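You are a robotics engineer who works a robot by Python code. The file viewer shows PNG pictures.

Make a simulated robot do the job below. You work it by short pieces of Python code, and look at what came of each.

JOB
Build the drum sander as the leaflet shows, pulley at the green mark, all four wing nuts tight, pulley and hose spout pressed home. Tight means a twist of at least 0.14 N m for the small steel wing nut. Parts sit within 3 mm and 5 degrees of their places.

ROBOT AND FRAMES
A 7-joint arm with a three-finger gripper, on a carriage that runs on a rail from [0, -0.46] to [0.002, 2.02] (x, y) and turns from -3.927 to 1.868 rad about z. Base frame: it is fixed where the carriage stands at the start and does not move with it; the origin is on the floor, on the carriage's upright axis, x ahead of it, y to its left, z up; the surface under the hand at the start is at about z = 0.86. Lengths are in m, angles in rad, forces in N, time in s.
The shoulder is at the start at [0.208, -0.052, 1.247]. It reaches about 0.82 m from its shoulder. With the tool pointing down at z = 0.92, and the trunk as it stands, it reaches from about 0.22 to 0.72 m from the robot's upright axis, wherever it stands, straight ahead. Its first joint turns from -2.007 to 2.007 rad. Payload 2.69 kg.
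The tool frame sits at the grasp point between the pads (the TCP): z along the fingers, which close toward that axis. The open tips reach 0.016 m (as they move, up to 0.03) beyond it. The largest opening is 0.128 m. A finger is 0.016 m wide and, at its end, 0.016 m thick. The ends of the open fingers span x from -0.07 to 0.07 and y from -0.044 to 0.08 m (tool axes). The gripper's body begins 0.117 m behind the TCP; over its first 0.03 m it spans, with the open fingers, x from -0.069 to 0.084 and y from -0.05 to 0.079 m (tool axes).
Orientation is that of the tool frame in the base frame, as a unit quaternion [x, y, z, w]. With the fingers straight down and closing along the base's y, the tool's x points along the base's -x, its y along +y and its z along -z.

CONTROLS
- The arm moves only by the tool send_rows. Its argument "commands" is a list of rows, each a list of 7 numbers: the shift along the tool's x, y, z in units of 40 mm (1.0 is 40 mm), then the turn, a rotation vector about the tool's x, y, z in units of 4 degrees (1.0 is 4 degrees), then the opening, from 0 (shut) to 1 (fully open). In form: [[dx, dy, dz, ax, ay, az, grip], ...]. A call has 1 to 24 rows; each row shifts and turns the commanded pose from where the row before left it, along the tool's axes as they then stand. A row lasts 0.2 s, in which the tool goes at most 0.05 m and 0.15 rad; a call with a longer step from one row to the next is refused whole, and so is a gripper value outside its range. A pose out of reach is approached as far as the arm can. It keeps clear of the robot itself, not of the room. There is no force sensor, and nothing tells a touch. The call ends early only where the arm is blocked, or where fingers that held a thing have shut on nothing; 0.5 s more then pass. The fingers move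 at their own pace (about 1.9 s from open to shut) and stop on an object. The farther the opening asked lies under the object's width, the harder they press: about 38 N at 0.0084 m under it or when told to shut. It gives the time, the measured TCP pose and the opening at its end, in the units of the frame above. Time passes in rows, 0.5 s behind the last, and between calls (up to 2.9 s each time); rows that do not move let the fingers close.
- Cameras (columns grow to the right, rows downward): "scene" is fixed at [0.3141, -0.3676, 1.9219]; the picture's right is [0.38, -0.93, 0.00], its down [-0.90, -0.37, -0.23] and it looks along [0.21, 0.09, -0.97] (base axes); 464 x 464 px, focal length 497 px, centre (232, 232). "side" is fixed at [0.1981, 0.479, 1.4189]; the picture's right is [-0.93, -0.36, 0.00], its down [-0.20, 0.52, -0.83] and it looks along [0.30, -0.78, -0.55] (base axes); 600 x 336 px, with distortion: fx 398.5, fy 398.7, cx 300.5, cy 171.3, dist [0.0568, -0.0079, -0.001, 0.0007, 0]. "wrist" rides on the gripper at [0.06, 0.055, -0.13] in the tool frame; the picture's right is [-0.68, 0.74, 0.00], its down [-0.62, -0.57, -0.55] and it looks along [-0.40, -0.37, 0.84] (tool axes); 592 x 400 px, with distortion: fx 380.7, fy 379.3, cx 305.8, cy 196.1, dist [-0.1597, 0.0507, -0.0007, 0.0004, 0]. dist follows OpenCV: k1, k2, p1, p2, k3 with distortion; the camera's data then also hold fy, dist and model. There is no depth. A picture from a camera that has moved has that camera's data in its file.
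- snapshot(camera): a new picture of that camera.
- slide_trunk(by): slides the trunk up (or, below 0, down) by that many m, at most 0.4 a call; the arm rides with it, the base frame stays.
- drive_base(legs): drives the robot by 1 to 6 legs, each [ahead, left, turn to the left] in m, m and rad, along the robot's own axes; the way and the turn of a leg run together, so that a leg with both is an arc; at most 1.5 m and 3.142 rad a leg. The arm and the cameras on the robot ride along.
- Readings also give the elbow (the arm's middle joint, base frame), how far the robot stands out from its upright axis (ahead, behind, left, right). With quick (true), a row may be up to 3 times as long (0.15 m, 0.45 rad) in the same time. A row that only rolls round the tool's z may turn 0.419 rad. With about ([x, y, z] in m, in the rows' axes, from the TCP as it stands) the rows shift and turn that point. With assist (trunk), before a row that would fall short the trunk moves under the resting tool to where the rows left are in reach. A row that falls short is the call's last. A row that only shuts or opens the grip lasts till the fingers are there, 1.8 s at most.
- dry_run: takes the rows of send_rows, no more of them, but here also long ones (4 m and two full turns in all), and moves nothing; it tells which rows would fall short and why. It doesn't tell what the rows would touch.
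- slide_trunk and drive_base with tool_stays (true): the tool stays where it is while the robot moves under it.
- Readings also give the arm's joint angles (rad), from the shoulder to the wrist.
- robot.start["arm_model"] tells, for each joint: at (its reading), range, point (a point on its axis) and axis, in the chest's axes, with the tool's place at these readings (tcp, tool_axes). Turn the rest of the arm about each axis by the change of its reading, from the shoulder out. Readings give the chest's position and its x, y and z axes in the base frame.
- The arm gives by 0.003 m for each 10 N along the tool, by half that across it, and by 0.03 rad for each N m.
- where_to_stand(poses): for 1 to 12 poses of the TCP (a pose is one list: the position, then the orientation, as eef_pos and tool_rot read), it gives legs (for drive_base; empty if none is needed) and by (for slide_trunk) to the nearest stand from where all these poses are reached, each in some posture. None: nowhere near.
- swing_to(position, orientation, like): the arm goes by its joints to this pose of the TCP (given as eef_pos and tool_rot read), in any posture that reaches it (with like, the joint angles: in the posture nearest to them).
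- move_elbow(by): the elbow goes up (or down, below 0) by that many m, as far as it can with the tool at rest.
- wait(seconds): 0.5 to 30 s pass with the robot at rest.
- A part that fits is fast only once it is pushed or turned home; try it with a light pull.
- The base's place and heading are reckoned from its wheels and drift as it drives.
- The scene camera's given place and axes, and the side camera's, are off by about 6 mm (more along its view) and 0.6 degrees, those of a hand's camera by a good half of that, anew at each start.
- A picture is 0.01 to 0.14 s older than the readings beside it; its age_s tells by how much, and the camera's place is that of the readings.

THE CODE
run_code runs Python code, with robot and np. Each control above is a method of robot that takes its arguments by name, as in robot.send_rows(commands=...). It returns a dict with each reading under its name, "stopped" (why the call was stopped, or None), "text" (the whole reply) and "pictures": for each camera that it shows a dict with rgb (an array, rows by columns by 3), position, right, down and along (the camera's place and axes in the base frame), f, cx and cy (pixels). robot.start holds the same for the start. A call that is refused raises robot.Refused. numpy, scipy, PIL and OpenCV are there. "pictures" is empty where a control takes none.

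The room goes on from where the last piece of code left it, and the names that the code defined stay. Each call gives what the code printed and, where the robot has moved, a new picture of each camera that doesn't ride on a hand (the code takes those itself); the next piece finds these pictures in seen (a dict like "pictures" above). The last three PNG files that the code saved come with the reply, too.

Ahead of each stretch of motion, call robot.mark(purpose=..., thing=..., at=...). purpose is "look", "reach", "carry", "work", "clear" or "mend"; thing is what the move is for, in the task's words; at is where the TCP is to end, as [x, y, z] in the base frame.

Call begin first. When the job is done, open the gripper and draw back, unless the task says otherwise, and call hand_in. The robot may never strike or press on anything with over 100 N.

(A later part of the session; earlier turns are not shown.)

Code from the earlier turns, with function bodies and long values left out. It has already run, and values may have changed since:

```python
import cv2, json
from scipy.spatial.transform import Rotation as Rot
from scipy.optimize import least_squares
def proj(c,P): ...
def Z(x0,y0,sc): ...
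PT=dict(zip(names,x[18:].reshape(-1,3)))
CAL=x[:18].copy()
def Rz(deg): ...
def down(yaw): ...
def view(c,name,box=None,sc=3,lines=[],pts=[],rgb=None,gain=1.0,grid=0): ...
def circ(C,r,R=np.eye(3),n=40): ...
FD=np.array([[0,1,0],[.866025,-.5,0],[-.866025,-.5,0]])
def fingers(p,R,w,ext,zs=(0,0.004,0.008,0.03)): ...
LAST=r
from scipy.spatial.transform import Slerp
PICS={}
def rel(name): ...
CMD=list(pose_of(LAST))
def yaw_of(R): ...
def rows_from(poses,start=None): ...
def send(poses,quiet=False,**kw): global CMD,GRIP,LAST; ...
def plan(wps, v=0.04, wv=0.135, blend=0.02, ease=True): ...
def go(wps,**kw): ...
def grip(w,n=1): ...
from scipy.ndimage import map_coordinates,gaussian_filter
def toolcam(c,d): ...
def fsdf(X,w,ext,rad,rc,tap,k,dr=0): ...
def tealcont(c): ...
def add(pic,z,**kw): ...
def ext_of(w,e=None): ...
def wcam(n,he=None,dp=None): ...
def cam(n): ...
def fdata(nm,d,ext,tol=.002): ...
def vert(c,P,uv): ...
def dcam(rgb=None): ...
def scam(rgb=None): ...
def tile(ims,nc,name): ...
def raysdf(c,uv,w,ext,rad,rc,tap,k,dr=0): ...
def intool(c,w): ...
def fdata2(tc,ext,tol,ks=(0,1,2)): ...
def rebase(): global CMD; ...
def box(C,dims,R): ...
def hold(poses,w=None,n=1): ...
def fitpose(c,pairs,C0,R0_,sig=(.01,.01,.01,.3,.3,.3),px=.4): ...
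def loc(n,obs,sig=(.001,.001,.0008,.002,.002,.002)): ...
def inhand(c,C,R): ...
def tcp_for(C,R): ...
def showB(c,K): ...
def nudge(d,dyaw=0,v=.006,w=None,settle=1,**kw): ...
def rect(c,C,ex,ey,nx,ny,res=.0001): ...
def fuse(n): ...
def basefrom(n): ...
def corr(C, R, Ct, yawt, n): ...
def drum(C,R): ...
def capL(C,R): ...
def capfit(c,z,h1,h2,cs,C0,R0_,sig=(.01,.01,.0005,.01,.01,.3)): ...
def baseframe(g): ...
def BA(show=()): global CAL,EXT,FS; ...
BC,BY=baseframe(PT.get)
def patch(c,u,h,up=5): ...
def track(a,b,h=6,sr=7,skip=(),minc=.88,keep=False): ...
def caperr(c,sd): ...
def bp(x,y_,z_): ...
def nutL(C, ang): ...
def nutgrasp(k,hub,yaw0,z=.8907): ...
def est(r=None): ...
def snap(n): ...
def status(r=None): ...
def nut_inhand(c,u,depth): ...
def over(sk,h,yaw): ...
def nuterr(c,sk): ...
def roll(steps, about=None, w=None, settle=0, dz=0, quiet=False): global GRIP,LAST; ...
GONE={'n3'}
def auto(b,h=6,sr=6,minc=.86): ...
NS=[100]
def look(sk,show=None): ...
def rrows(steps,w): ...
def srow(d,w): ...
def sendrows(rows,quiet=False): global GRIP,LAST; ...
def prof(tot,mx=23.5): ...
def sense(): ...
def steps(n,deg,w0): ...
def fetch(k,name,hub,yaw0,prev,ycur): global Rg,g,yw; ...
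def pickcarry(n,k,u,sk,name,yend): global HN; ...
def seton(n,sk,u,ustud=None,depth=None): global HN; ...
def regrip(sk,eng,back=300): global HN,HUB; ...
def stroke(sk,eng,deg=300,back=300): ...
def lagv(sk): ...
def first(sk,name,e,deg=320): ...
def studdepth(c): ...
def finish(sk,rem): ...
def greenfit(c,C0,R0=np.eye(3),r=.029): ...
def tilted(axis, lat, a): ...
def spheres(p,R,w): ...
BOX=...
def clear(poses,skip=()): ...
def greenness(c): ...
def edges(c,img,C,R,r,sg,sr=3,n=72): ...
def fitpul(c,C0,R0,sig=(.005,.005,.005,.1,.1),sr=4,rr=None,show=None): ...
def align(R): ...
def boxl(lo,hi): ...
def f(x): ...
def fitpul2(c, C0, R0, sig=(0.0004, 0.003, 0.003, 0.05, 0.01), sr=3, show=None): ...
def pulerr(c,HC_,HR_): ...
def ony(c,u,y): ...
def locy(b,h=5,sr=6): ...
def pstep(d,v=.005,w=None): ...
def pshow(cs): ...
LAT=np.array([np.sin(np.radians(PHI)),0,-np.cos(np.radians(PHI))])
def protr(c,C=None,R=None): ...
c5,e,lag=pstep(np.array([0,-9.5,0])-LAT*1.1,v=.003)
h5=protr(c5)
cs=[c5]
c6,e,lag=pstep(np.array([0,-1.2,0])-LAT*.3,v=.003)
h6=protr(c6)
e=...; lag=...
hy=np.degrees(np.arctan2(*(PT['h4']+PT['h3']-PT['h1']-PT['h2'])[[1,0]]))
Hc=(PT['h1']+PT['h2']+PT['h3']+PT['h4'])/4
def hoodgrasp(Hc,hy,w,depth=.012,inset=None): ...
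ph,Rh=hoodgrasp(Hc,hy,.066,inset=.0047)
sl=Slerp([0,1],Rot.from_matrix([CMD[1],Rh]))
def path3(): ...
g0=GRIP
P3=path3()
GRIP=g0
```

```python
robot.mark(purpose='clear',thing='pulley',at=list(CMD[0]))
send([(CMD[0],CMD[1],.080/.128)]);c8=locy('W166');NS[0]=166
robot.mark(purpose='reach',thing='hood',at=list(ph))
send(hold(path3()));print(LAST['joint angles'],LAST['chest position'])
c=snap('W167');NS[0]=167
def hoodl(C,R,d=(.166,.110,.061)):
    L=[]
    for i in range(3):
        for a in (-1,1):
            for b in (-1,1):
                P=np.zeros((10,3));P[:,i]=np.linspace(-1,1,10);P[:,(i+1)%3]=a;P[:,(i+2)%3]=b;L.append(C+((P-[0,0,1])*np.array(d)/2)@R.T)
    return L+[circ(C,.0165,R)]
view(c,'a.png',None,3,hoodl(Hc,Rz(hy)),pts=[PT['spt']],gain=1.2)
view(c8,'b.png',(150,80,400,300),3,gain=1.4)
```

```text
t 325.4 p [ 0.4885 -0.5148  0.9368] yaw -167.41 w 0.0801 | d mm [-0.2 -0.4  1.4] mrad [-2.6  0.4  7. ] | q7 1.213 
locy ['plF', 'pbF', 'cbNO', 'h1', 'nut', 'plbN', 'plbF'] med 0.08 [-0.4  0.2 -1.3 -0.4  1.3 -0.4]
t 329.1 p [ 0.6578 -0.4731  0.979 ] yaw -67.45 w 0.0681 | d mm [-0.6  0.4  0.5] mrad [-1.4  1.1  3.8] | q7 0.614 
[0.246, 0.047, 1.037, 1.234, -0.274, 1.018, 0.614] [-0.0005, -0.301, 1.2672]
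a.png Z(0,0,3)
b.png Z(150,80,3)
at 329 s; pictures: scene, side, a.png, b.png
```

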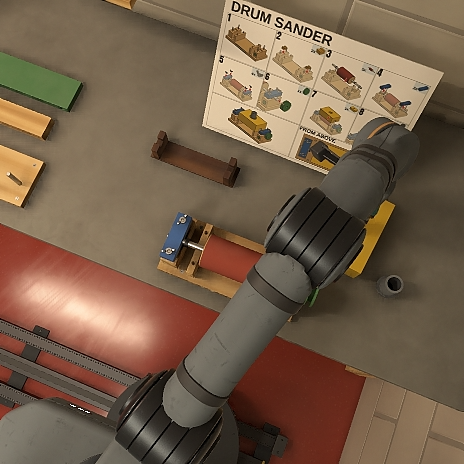

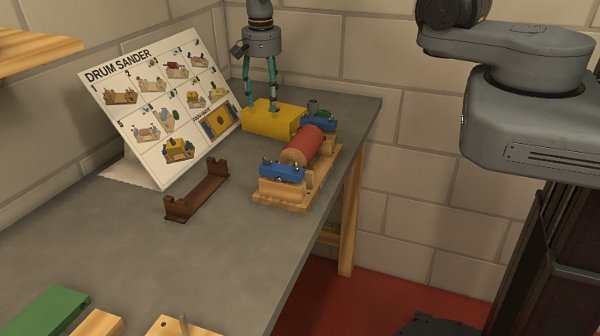

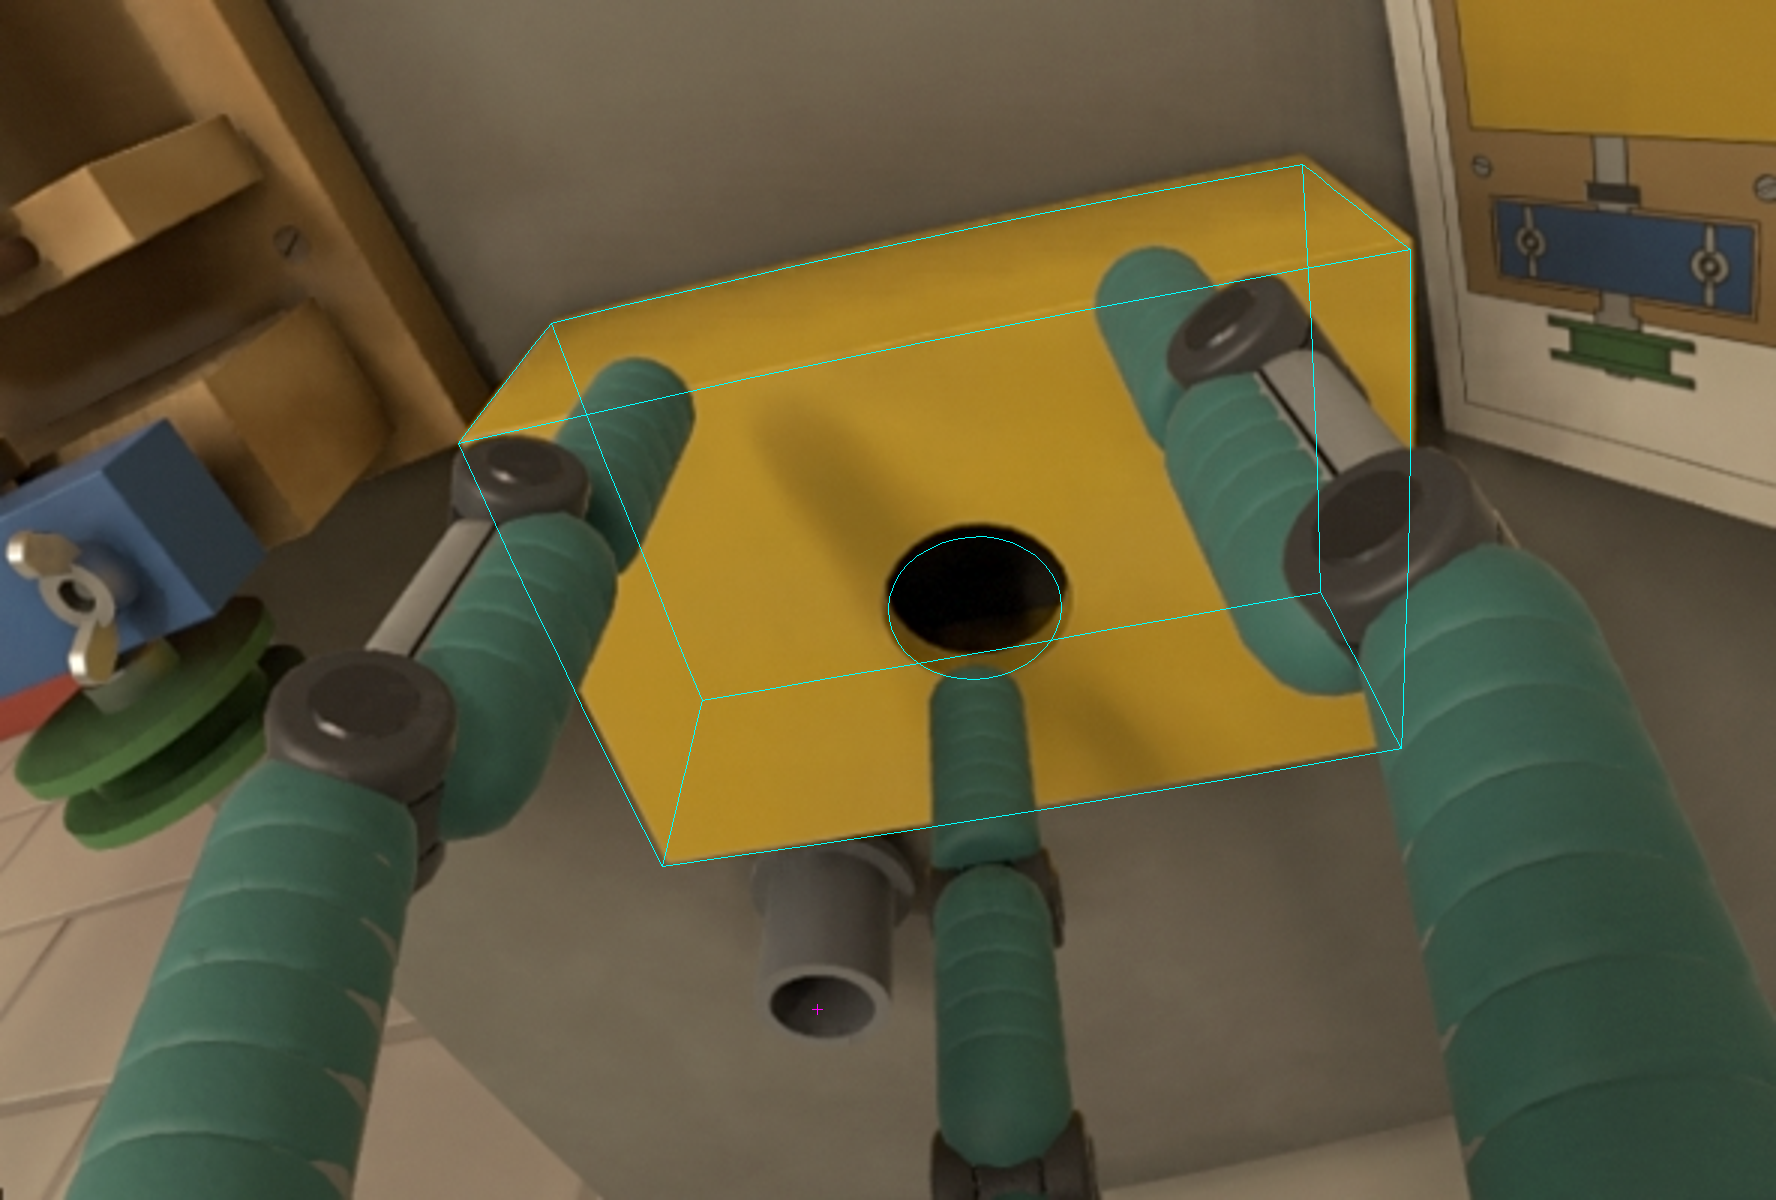

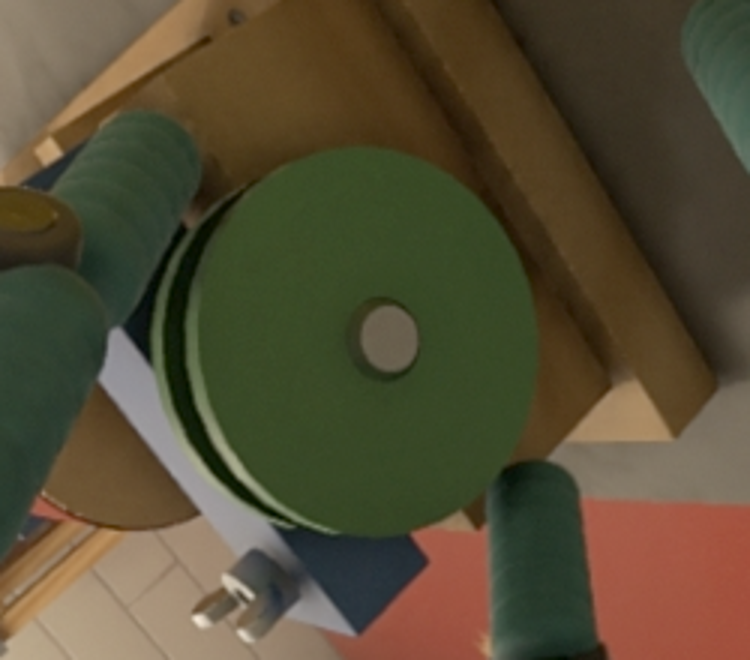

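```python
def fingmask(c,w):
    tc=toolcam(c,CAL[12:18]);a=c['rgb'].astype(int);m=((a[...,1]>a[...,0]+8)&(a[...,2]>a[...,0])).astype(np.uint8);e=ext_of(w)
    for f in FD:
        for P,r in [(f*(w/2+.008)+[0,0,e-z],.0082) for z in np.arange(.006,.1,.004)]+[(f*(w/2+.015)+[0,0,e-z],.011) for z in np.arange(.042,.1,.005)]:
            u=proj(tc,P)[0];cv2.circle(m,(int(u[0]),int(u[1])),int(r/np.linalg.norm(P-tc['position'])*385),1,-1)
    return cv2.dilate(m,np.ones((5,5),np.uint8))
def edgefit(c,model,x0,sig,mask=None,srs=(4,2,1.3),gmin=10,px=.5):
    a=np.stack([gaussian_filter(c['rgb'][...,i].astype(float),.5) for i in range(3)],-1);x=np.array(x0,float)
    for s_ in srs:
        L=model(x);u=np.concatenate([proj(c,l) for l in L]);tn=np.concatenate([np.gradient(proj(c,l),axis=0) for l in L]);idx=np.concatenate([[i]*len(l) for i,l in enumerate(L)])
        N=np.c_[tn[:,1],-tn[:,0]];N/=np.linalg.norm(N,axis=1)[:,None];s=np.arange(-s_,s_+.01,.05)
        F=lambda o:np.stack([map_coordinates(a[...,i],[u[:,1,None]+N[:,1,None]*(s+o)-.5,u[:,0,None]+N[:,0,None]*(s+o)-.5],order=3,mode='nearest') for i in range(3)],-1)
        g=np.linalg.norm(F(.6)-F(-.6),axis=2);i=g.argmax(1);m=(g.max(1)>gmin)&(i>2)&(i<len(s)-3)&(u[:,0]>3)&(u[:,0]<588)&(u[:,1]>3)&(u[:,1]<396)
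        if mask is not None: m&=mask[np.clip(u[:,1],0,399).astype(int),np.clip(u[:,0],0,591).astype(int)]==0
        U=(u+N*s[i][:,None])[m];Nn=N[m]
        r=least_squares(lambda x:np.r_[((proj(c,np.concatenate(model(x))[m])-U)*Nn).sum(1)/px,(x-x0)/np.array(sig)],x,x_scale=np.array(sig),loss='cauchy',f_scale=1);x=r.x
    res=r.fun[:-len(x)]*px;print('edges',[(int((idx[m]==i).sum()),round(float(np.median(res[idx[m]==i])),2) if (idx[m]==i).any() else None) for i in range(len(L))],'med %.2f'%np.median(abs(res)));return x
def hoodedges(C,R,L,W,H,r):
    ln=lambda a,b,n:C+(np.linspace(a,b,n+2)[1:-1]*[L/2,W/2,H])@R.T
    return [ln([-1,1,-1],[1,1,-1],30),ln([-1,1,-1],[-1,1,0],14),ln([1,1,-1],[1,1,0],14),ln([-1,1,0],[-1,-1,0],24),ln([1,1,0],[1,-1,0],24),ln([-1,-1,0],[1,-1,0],30),circ(C,r,R,60)[1:29]]
def hoodmodel(C0,R0): return lambda x:hoodedges(C0+x[:3],Rot.from_rotvec(x[3:6]).as_matrix()@R0,*x[6:])
md=hoodmodel(Hc,Rz(hy));x=edgefit(c,md,np.r_[.001,.001,0,0,0,0,.166,.110,.061,.0175],[.003,.003,.001,.003,.003,.02,.0005,.0005,.001,.001],fingmask(c,.068),srs=(5,2,1.3));print((x*1e3).round(2))
Hc2=Hc+x[:3];hy2=hy+np.degrees(x[5]);HD=x[6:]
view(c,'a.png',(140,40,490,300),5,md(x)+[circ(Hc2-[0,0,.008],HD[3]),circ(Hc2,HD[3])],gain=1.3)
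```

```text
edges [(30, -0.0), (14, -0.05), (14, 0.01), (10, -0.01), (5, -0.08), (19, 0.0), (27, 0.06)] med 0.06
[  0.92   1.02  -0.08  -1.08  -3.37   9.24 165.97 109.93  61.78  17.92]
a.png Z(140,40,5)
at 329 s; pictures: a.png
```

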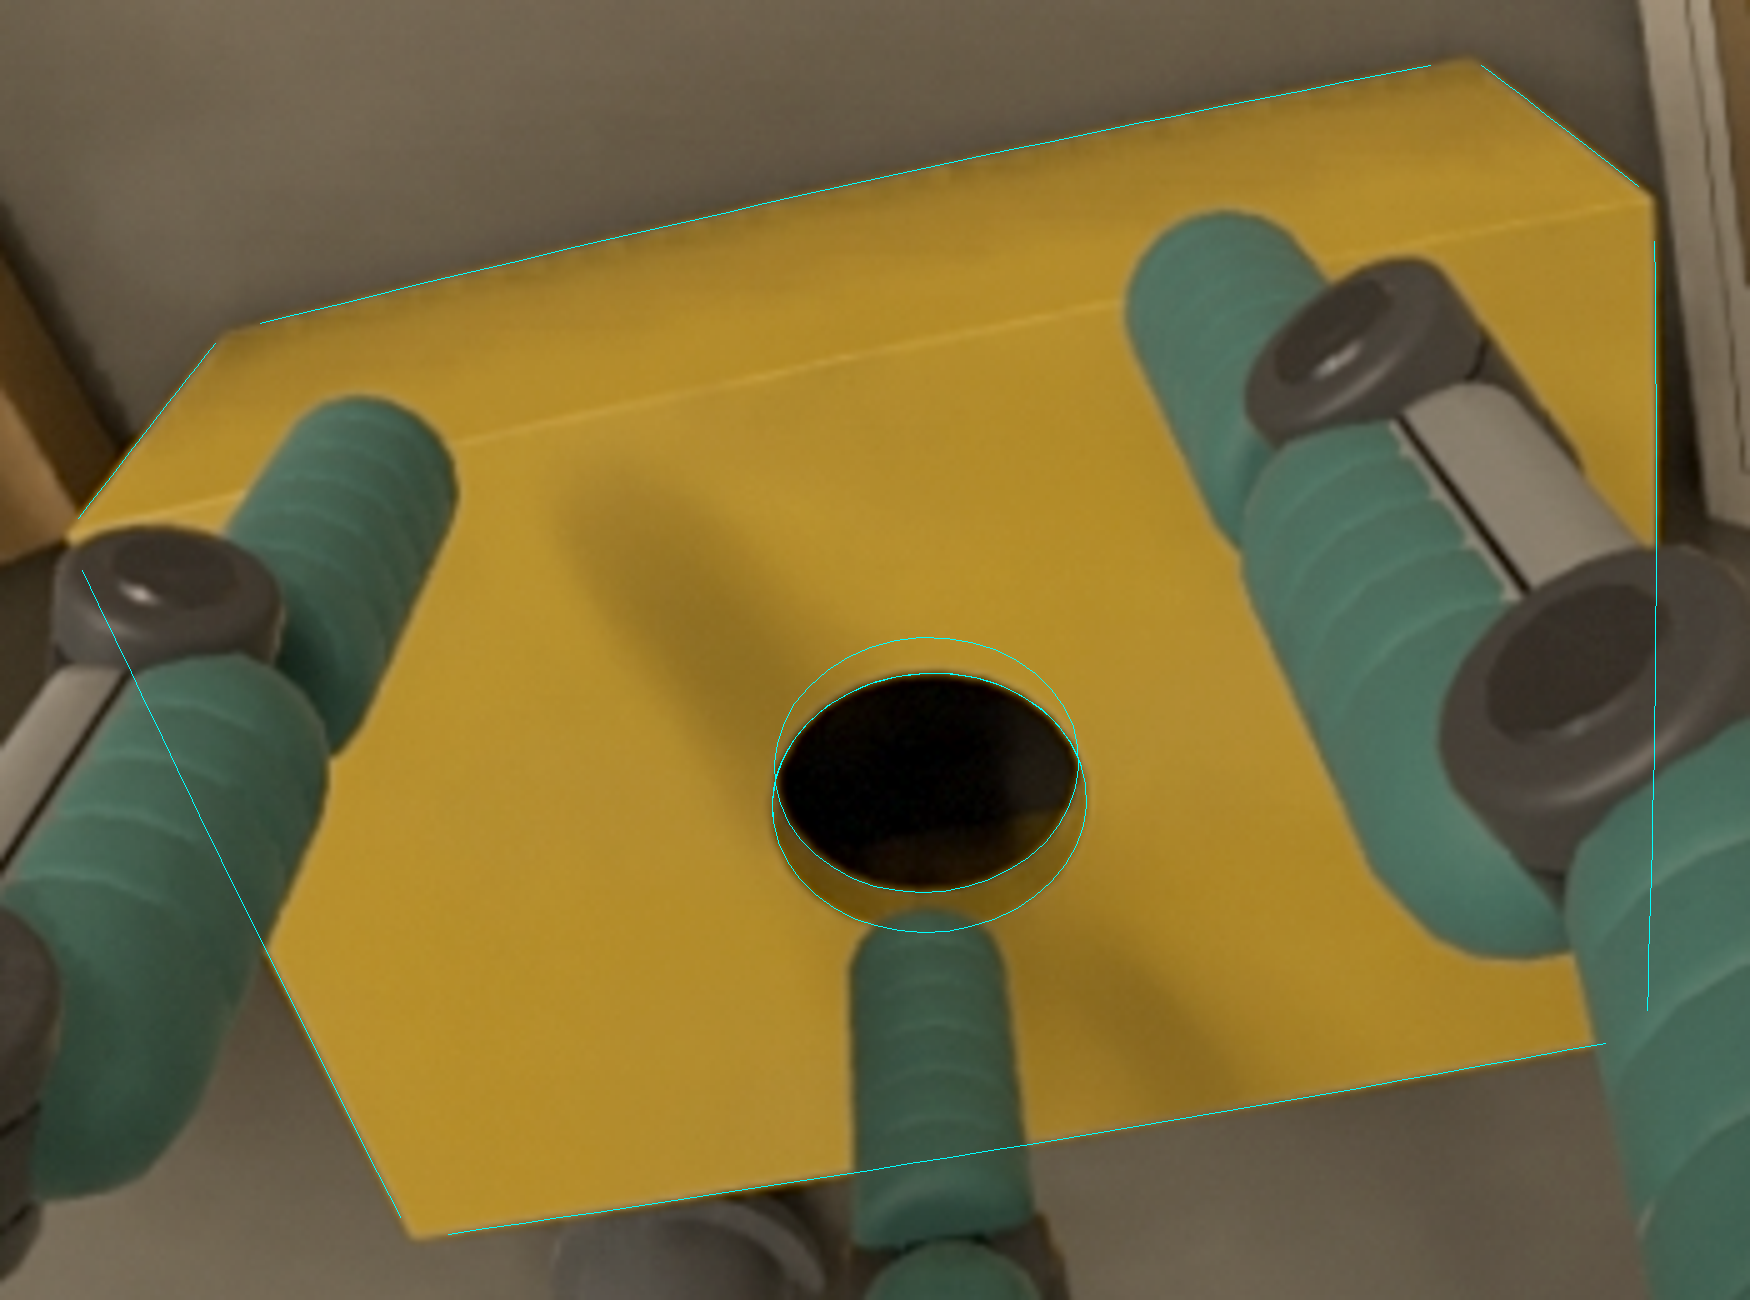

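```python
basefrom('W167')
nrm=Rz(hy2+90)@[1,0,0];ph=Hc2+nrm*.0454;ph[2]=Hc2[2]+.0004-.014+ext_of(.054);Rh=down(hy2+90-150-.2)
robot.mark(purpose='reach',thing='hood',at=list(ph))
send(hold(hold(plan([(ph,Rh,.068)],v=.02)),w=.0465))
c=snap('W168');NS[0]=168
def fithood(c,C0,R0,srs=(4,2,1.3),sig=(.003,.003,.003,.02,.02,.02)):
    md=hoodmodel(C0,R0);x=edgefit(c,md,np.r_[np.zeros(6),HD],list(sig)+[1e-5]*4,fingmask(c,LAST['gripper_width']),srs=srs);print('hood d',(x[:6]*1e3).round(2))
    return C0+x[:3],Rot.from_rotvec(x[3:6]).as_matrix()@R0
C,R=fithood(c,Hc2,Rz(hy2));HC,HR=inhand(c,C,R);print(HC)
view(c,'a.png',None,2.5,hoodedges(C,R,*HD),gain=1.2)
```

```text
t 331.5 p [ 0.6592 -0.4718  0.938 ] yaw -67.14 w 0.0534 | d mm [0.2 0.1 0.5] mrad [0.8 0.5 3.6] | q7 0.632 
edges [(30, -0.0), (14, 0.01), (14, 0.05), (6, -0.08), (10, -0.02), (15, 0.01), (18, 0.09)] med 0.10
hood d [-1.52  0.01  1.13 -0.29  2.46 -1.22]
[-0.0387 -0.0243  0.0156]
a.png Z(0,0,2.5)
at 332 s; pictures: scene, side, a.png
```

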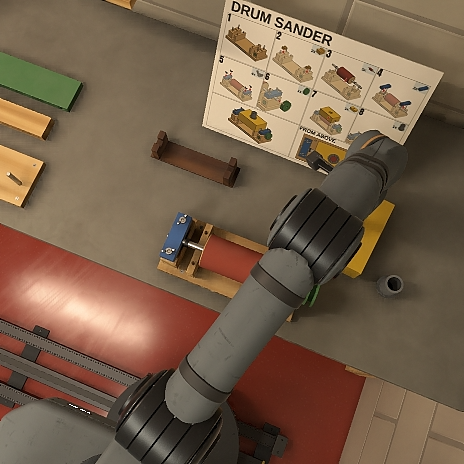

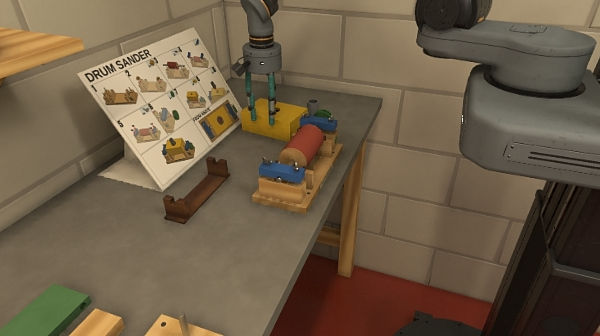

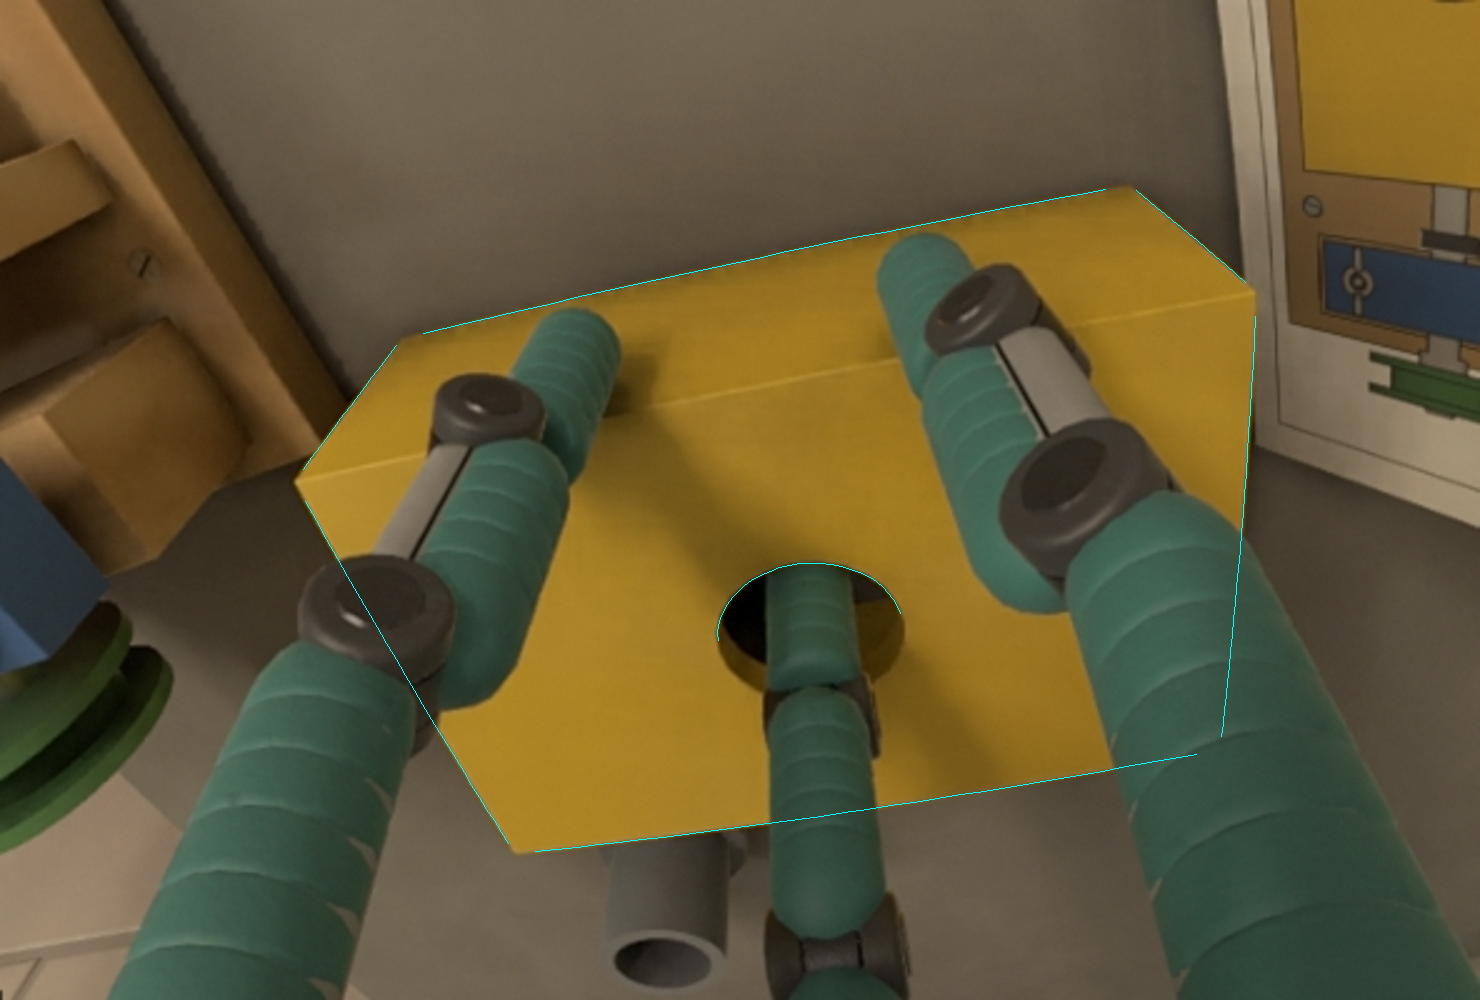

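```python
Ct=bp(0,0,.9229+.0619);yt=90+BY
wp=[(C+[0,0,.085],.08),([.615,-.47,1.058],.42),([.505,-.335,1.058],.93),(Ct+[0,0,.052],1)]
P4=plan([tcp_for(np.array(a),Rz(hy2+(yt-hy2)*t))+(None,) for a,t in wp],v=.035,wv=.135,blend=.025)
mn={}
for p,R_,g in P4[:-3]:
    G=np.array([[x,y,z] for x in np.linspace(-.083,.083,15) for y in np.linspace(-.055,.055,11) for z in(-.062,-.03,0)]);X=p+(HC+G@HR.T)@R_.T
    for k,(lo,hi) in BOX.items():
        if k not in('hood','table'): mn[k]=min(mn.get(k,9e9),round(np.linalg.norm(np.maximum(np.maximum(np.array(lo)-X,X-np.array(hi)),0),axis=1).min()*1e3))
    mn['xmax']=max(mn.get('xmax',0),X[:,0].max())
print(len(P4),mn);t_=robot.dry_run(commands=rows_from(P4))['text'];print(t_)
if min(v for k,v in mn.items() if k!='xmax')>15 and t_.startswith('every'):
    robot.mark(purpose='carry',thing='hood',at=list(tcp_for(Ct,Rz(yt))[0]))
    send(hold(P4));print(LAST['joint angles'])
    snap('W169');NS[0]=169;GONE|={'h1','h2','h3','h4','hc','pul'};c=auto('W169')
    C,R=fithood(c,c['p']+c['R']@HC,c['R']@HR);print((C-Ct)*1e3,Rot.from_matrix(R@Rz(yt).T).as_rotvec()*1e3)
    view(c,'a.png',None,3,hoodedges(C,R,*HD),pts=[PT[k] for k in PT if k[0] in 'stpwb' and k[:2]!='b1' and k!='pul'],gain=1.2)
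```

```text
16 {'plate': 18, 'capR': 9, 'capL': 60, 'drum': 28, 'spout': 42, 'wall': 275, 'pulley': 20, 'xmax': np.float64(0.7397764900661966)}
every row is in reach
at 332 s; pictures: scene, side
```

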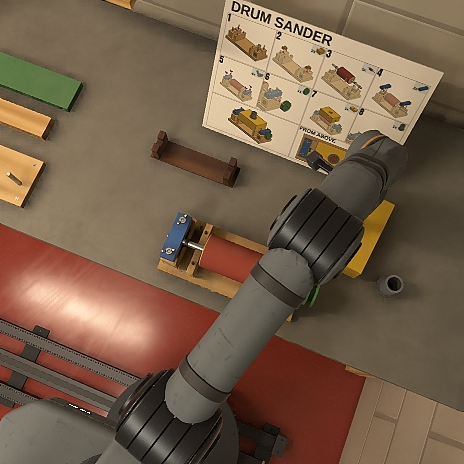

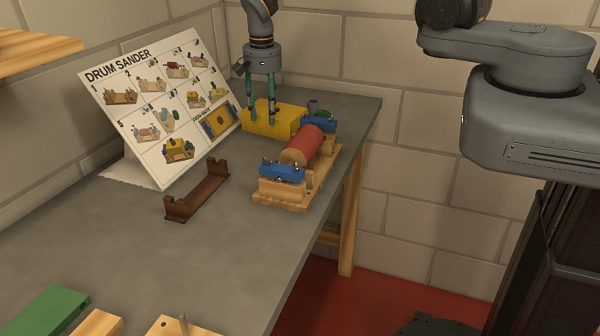

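```python
wp=[(C+[0,0,.11],.14),([.625,-.475,1.06],.42),([.505,-.335,1.058],.93),(Ct+[0,0,.052],1)]
P4=plan([tcp_for(np.array(a),Rz(hy2+(yt-hy2)*t))+(None,) for a,t in wp],v=.035,wv=.135,blend=.025)
mn={}
for p,R_,g in P4[:-3]:
    X=p+(HC+G@HR.T)@R_.T
    for k,(lo,hi) in BOX.items():
        if k not in('hood','table'): mn[k]=min(mn.get(k,9e9),round(np.linalg.norm(np.maximum(np.maximum(np.array(lo)-X,X-np.array(hi)),0),axis=1).min()*1e3))
print(len(P4),mn);t_=robot.dry_run(commands=rows_from(P4))['text'];print(t_)
if min(mn.values())>15 and t_.startswith('every'):
    robot.mark(purpose='carry',thing='hood',at=list(tcp_for(Ct,Rz(yt))[0]))
    send(hold(P4));print(LAST['joint angles'])
    snap('W169');NS[0]=169;GONE|={'h1','h2','h3','h4','hc','pul'};c=auto('W169')
    C,R=fithood(c,c['p']+c['R']@HC,c['R']@HR);print((C-Ct)*1e3,Rot.from_matrix(R@Rz(yt).T).as_rotvec()*1e3)
    view(c,'a.png',None,3,hoodedges(C,R,*HD),pts=[PT[k] for k in PT if k[0] in 'stpwb' and k[:2]!='b1' and k!='pul'],gain=1.2)
```

```text
16 {'plate': 18, 'capR': 20, 'capL': 61, 'drum': 28, 'spout': 40, 'wall': 275, 'pulley': 31}
every row is in reach
t 335.1 p [ 0.4433 -0.3144  1.0526] yaw 30.01 w 0.0534 | d mm [-0.6 -0.8  0.1] mrad [-5.3  4.   0.3] | q7 -0.496 
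[0.3, -0.442, 0.281, 2.456, -0.127, 0.475, -0.496]
auto 4 median px 0.43 [ 0.2  0.3  0.1  0.4 -0.8 -0.7]
edges [(30, 0.0), (12, 0.03), (10, 0.04), (6, 0.1), (5, -0.13), (16, 0.02), (18, 0.25)] med 0.12
hood d [-0.2   0.04 -0.    1.22 -2.94 -0.22]
[-0.6356 -0.5867 52.0543] [-3.6607  0.2497 -0.6575]
a.png Z(0,0,3)
at 335 s; pictures: scene, side, a.png
```

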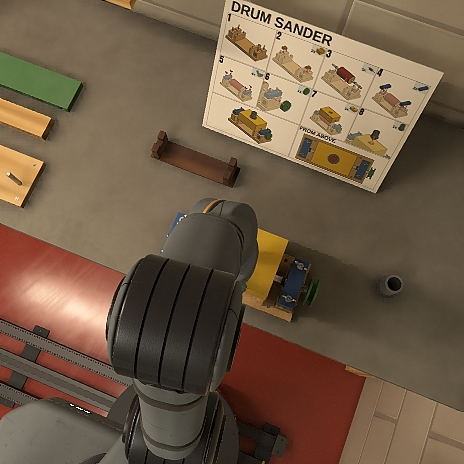

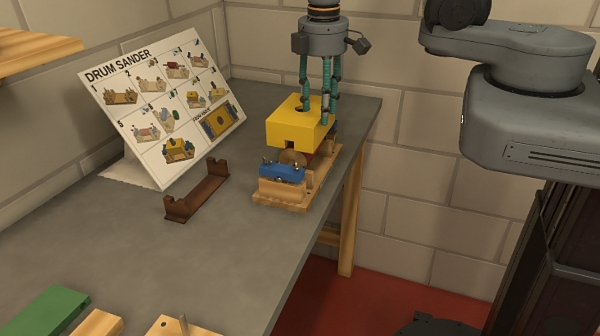

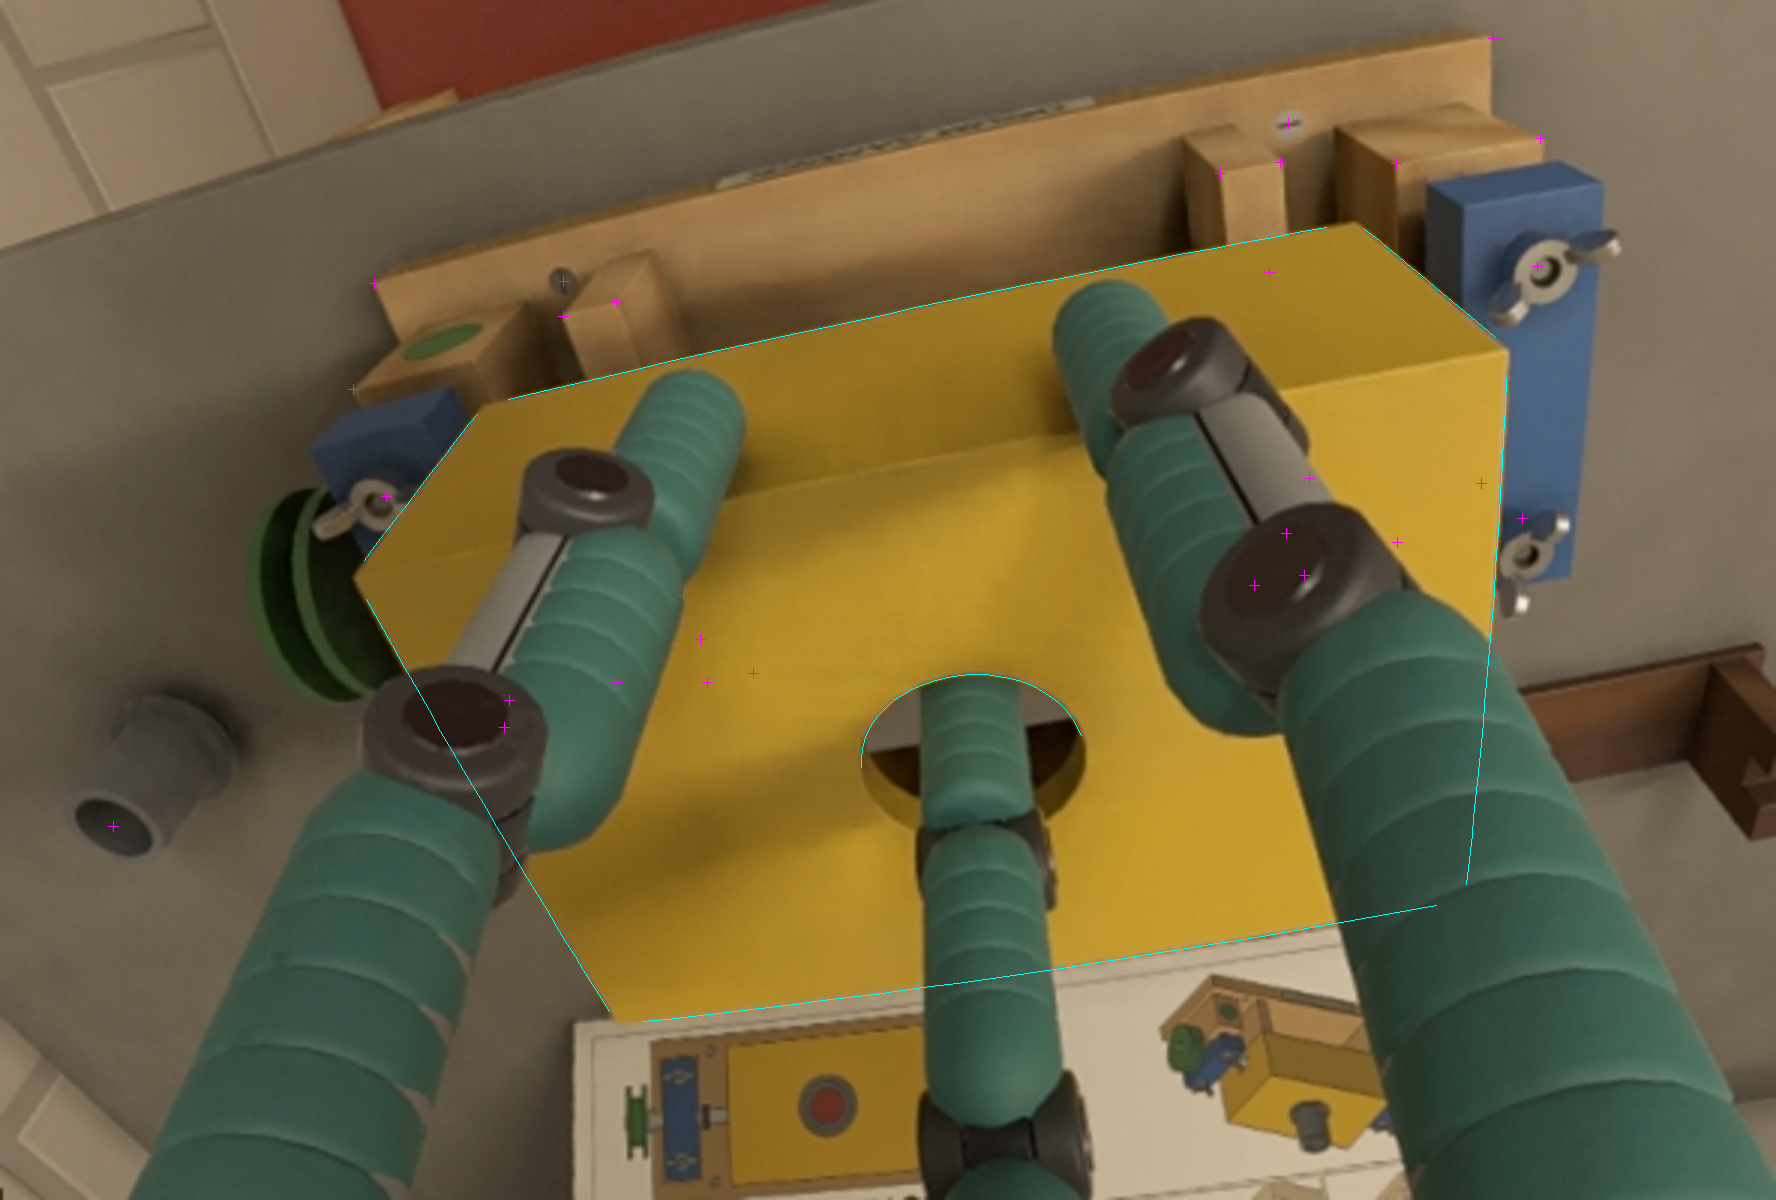

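```python
z3=Z(0,0,3)
c=loc('W169',[('bLN',z3(1491,38)),('bRN',z3(373,282)),('scLN',z3(1288,123)),('scRN',z3(563,281)),('tL_LN',z3(1541,139)),('tL_RN',z3(1396,164)),('tR_RN',z3(353,389))]+[(k,proj(c,PT[k])[0]) for k in PT if k[0]=='w' and k[-1]=='N'])
HC,HR=inhand(c,*fithood(c,c['p']+c['R']@HC,c['R']@HR))
def hooderr(c):
    e=(c['p']+c['R']@(HC+HR@[0,0,-.0619])-(Ct-[0,0,.0619]))*1e3;r=Rot.from_matrix(c['R']@HR@Rz(yt).T).as_rotvec();print('hood foot vs seat mm',e.round(2),'mrad',(r*1e3).round(1),'lag',((c['p']-CMD[0])*1e3).round(1));return e,r
def hstep(m,e,r,h,v,k=1):
    basefrom(m);dR=Rot.from_rotvec(-r*k*.7).as_matrix();F=CMD[0]+CMD[1]@(HC+HR@[0,0,-.0619])
    send(hold(plan([(F+dR@(CMD[0]-F)+np.array([-k*e[0],-k*e[1],h-e[2]])*1e-3,dR@CMD[1],None)],v=v)))
    NS[0]+=1;m='W%d'%NS[0];snap(m);c=track('W169',m);return (m,c)+hooderr(c)
e,r=hooderr(c)
m,c,e,r=hstep('W169',e,r,13,.018)
if np.hypot(e[0],e[1])>.8: m,c,e,r=hstep(m,e,r,12,.005,.8)
if np.hypot(e[0],e[1])<1:
    m,c,e,r=hstep(m,e,r,5,.005,.7)
    if e[2]<6.3: m,c,e,r=hstep(m,e,r*0,-1.8,.004,0)
C,R=fithood(c,c['p']+c['R']@HC,c['R']@HR);print((C-Ct)*1e3,Rot.from_matrix(R@Rz(yt).T).as_rotvec()*1e3)
view(c,'a.png',None,3,gain=1.2)
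```

```text
loc W169 [ 0.23  0.21  0.1   1.25 -1.37  0.19] res [ 0.6  0.3  0.3  0.4  0.   0.2 -0.1  0.  -0.2 -0.  -0.1 -0.3 -0.1  0.1 -0.1 -0.  -0.  -0.  -0.1 -0.2 -0.1 -0.2]
edges [(30, 0.0), (12, 0.03), (10, 0.04), (6, 0.1), (5, -0.13), (16, 0.02), (18, 0.25)] med 0.12
hood d [-0.2   0.04 -0.    1.22 -2.94 -0.22]
hood foot vs seat mm [-0.6  -0.8  52.12] mrad [-2.8 -0.3  0.3] lag [-0.4 -0.6  0.2]
t 336.4 p [ 0.4448 -0.3128  1.0136] yaw 29.89 w 0.0534 | d mm [0.6 0.8 0.1] mrad [-3.1  0.4 -1.5] | q7 -0.447 
tracked 10
loc W170 [-0.12 -0.47 -0.14  1.62  0.04  1.03] res [ 1.   0.1  0.4  0.3 -0.2  0.1 -0.1 -0.5 -0.2 -0.3 -0.3 -0.7 -0.1 -0.4  0.1  0.4 -0.   0.2 -0.1  0.7]
hood foot vs seat mm [ 0.67  0.48 13.01] mrad [ 1.8 -2.3 -0.9] lag [ 0.5  0.3 -0.1]
t 337.1 p [ 0.4439 -0.3128  1.0116] yaw 29.80 w 0.0534 | d mm [-0.4  0.8 -0.9] mrad [-2.4  1.5 -3.7] | q7 -0.445 
tracked 9
loc W171 [ 0.64 -0.59  0.56  0.98 -0.47  1.96] res [ 0.9  0.2  0.4  0.2 -0.1  0.2 -0.2 -0.3 -0.2 -0.4 -0.5 -0.8 -0.  -0.3  0.2  0.6 -0.2  0.8]
hood foot vs seat mm [ 0.36  0.21 11.63] mrad [ 0.8 -0.4 -1.6] lag [ 0.3  0.2 -0.3]
t 338.4 p [ 0.4438 -0.3131  1.0059] yaw 29.95 w 0.0534 | d mm [-0.4  0.4  0.3] mrad [-2.1  0.4 -1.9] | q7 -0.44 
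tracked 7
loc W172 [ 0.17 -0.44  0.31  0.36 -1.38  0.86] res [ 0.7  0.4  0.5  0.7  0.   0.3 -0.1 -0.4 -0.2 -0.2 -0.2 -0.4 -0.4 -0. ]
hood foot vs seat mm [0.   0.04 5.72] mrad [ 0.1 -2.3 -0.1] lag [-0.3 -0.   0.6]
t 339.5 p [ 0.4442 -0.3138  1.0005] yaw 30.05 w 0.0534 | d mm [ 0.2 -0.3  1.8] mrad [-3.1 -2.1 -0.2] | q7 -0.428 
tracked 7
loc W173 [-0.55  0.1   0.05  1.52 -0.6  -0.2 ] res [ 1.   0.2  0.2  0.4 -0.1  0.2 -0.2 -0.2 -0.2 -0.  -0.2 -0.4 -0.1 -0.2]
hood foot vs seat mm [-0.17 -0.08  0.13] mrad [ 0.3 -3.9  0.5] lag [-0.3 -0.2  1.9]
edges [(30, 0.0), (14, 0.0), (14, 0.05), (6, -0.04), (10, -0.13), (15, 0.01), (18, 0.2)] med 0.10
hood d [0.15 0.   0.08 0.31 2.54 0.07]
[-0.2692 -0.093   0.2107] [ 0.5925 -1.3797  0.5865]
a.png Z(0,0,3)
at 340 s; pictures: scene, side, a.png
```

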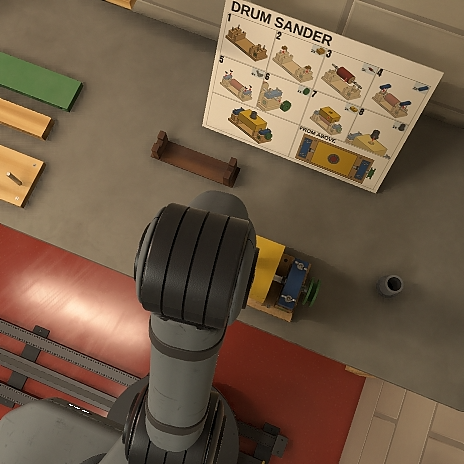

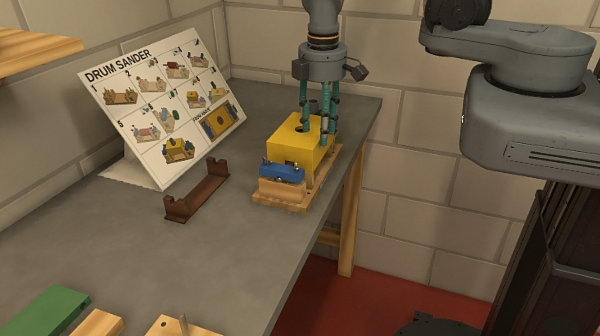

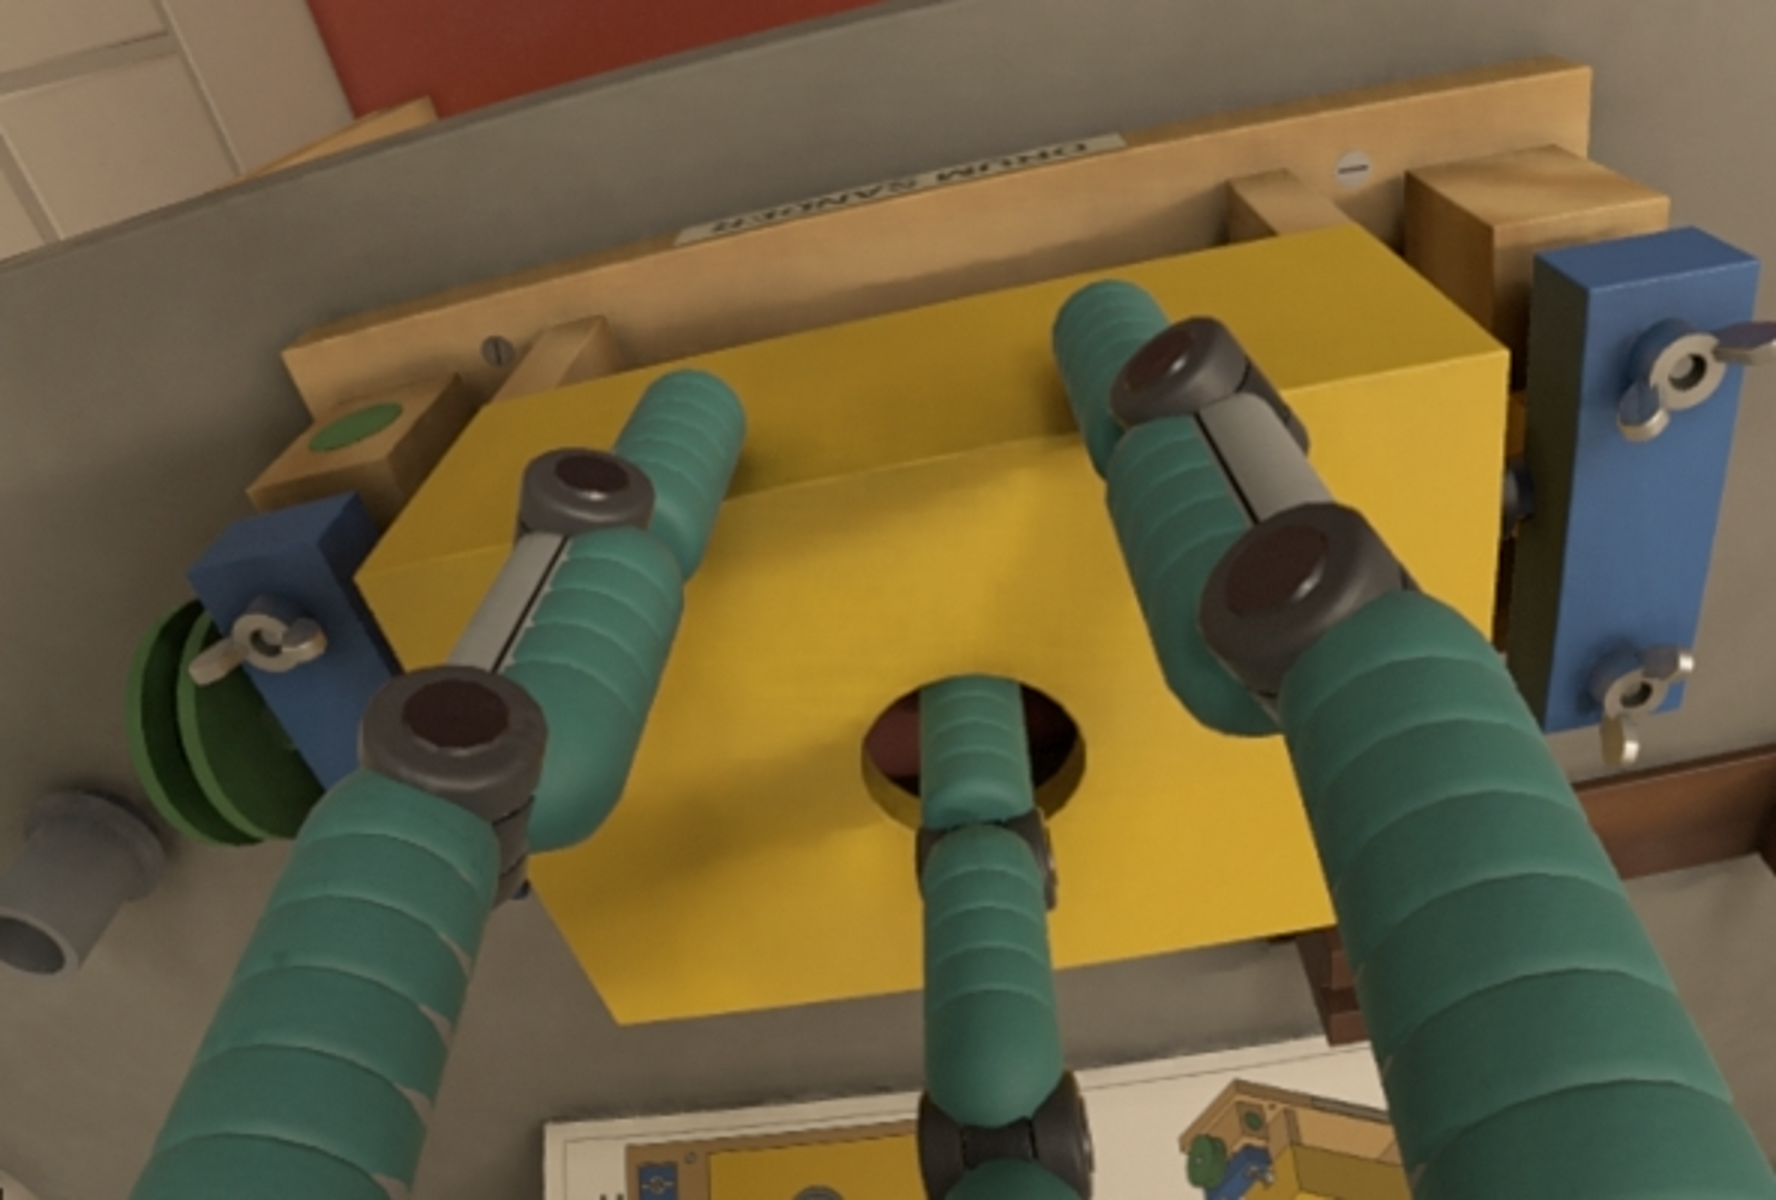

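```python
ims=[];SP=PT['spt'].copy()
def spl(C,R=np.eye(3)): return [circ(C,.0165,R),circ(C,.0135,R),circ(C-R[:,2]*.040,.022,R),circ(C-R[:,2]*.044,.022,R),circ(C-R[:,2]*.052,.0175,R)]
cs=[cam(k) for k in('W167','W168','W169','W153')]+[dcam(seen['side']['rgb']),cam('D'),scam(seen['scene']['rgb'])]
for k in PICS:
    if k[0]=='W':
        cc=cam(k);u=proj(cc,SP-[0,0,.04])[0]
        if 20<u[0]<572 and 20<u[1]<380 and (SP-cc['position'])@cc['along']>.05 and np.linalg.norm(SP-cc['position'])<.42: print(k,u.round(0),round(np.linalg.norm(SP-cc['position']),3),end=' | ')
for L in (0,1):
  for cc in [cs[0],cs[2],cam('W151'),cs[5]]:
    u=proj(cc,SP-[0,0,.025])[0];h=int(.042*400/np.linalg.norm(SP-cc['position']));ims.append(view(cc,None,(u[0]-h,u[1]-h,u[0]+h,u[1]+h),480/(2*h),spl(SP) if L else [],gain=1.5).resize((480,480)))
tile(ims,4,'a.png')
```

```text
W15 [287. 308.] 0.349 | W16 [287. 335.] 0.333 | W17 [286. 340.] 0.328 | W18 [287. 301.] 0.353 | W33 [ 22. 117.] 0.315 | W132 [545. 192.] 0.309 | W133 [562. 171.] 0.304 | W153 [414. 105.] 0.278 | W154 [434. 120.] 0.245 | W155 [434. 120.] 0.245 | W167 [275. 299.] 0.322 | W168 [270. 339.] 0.301 |
at 340 s; pictures: a.png
```

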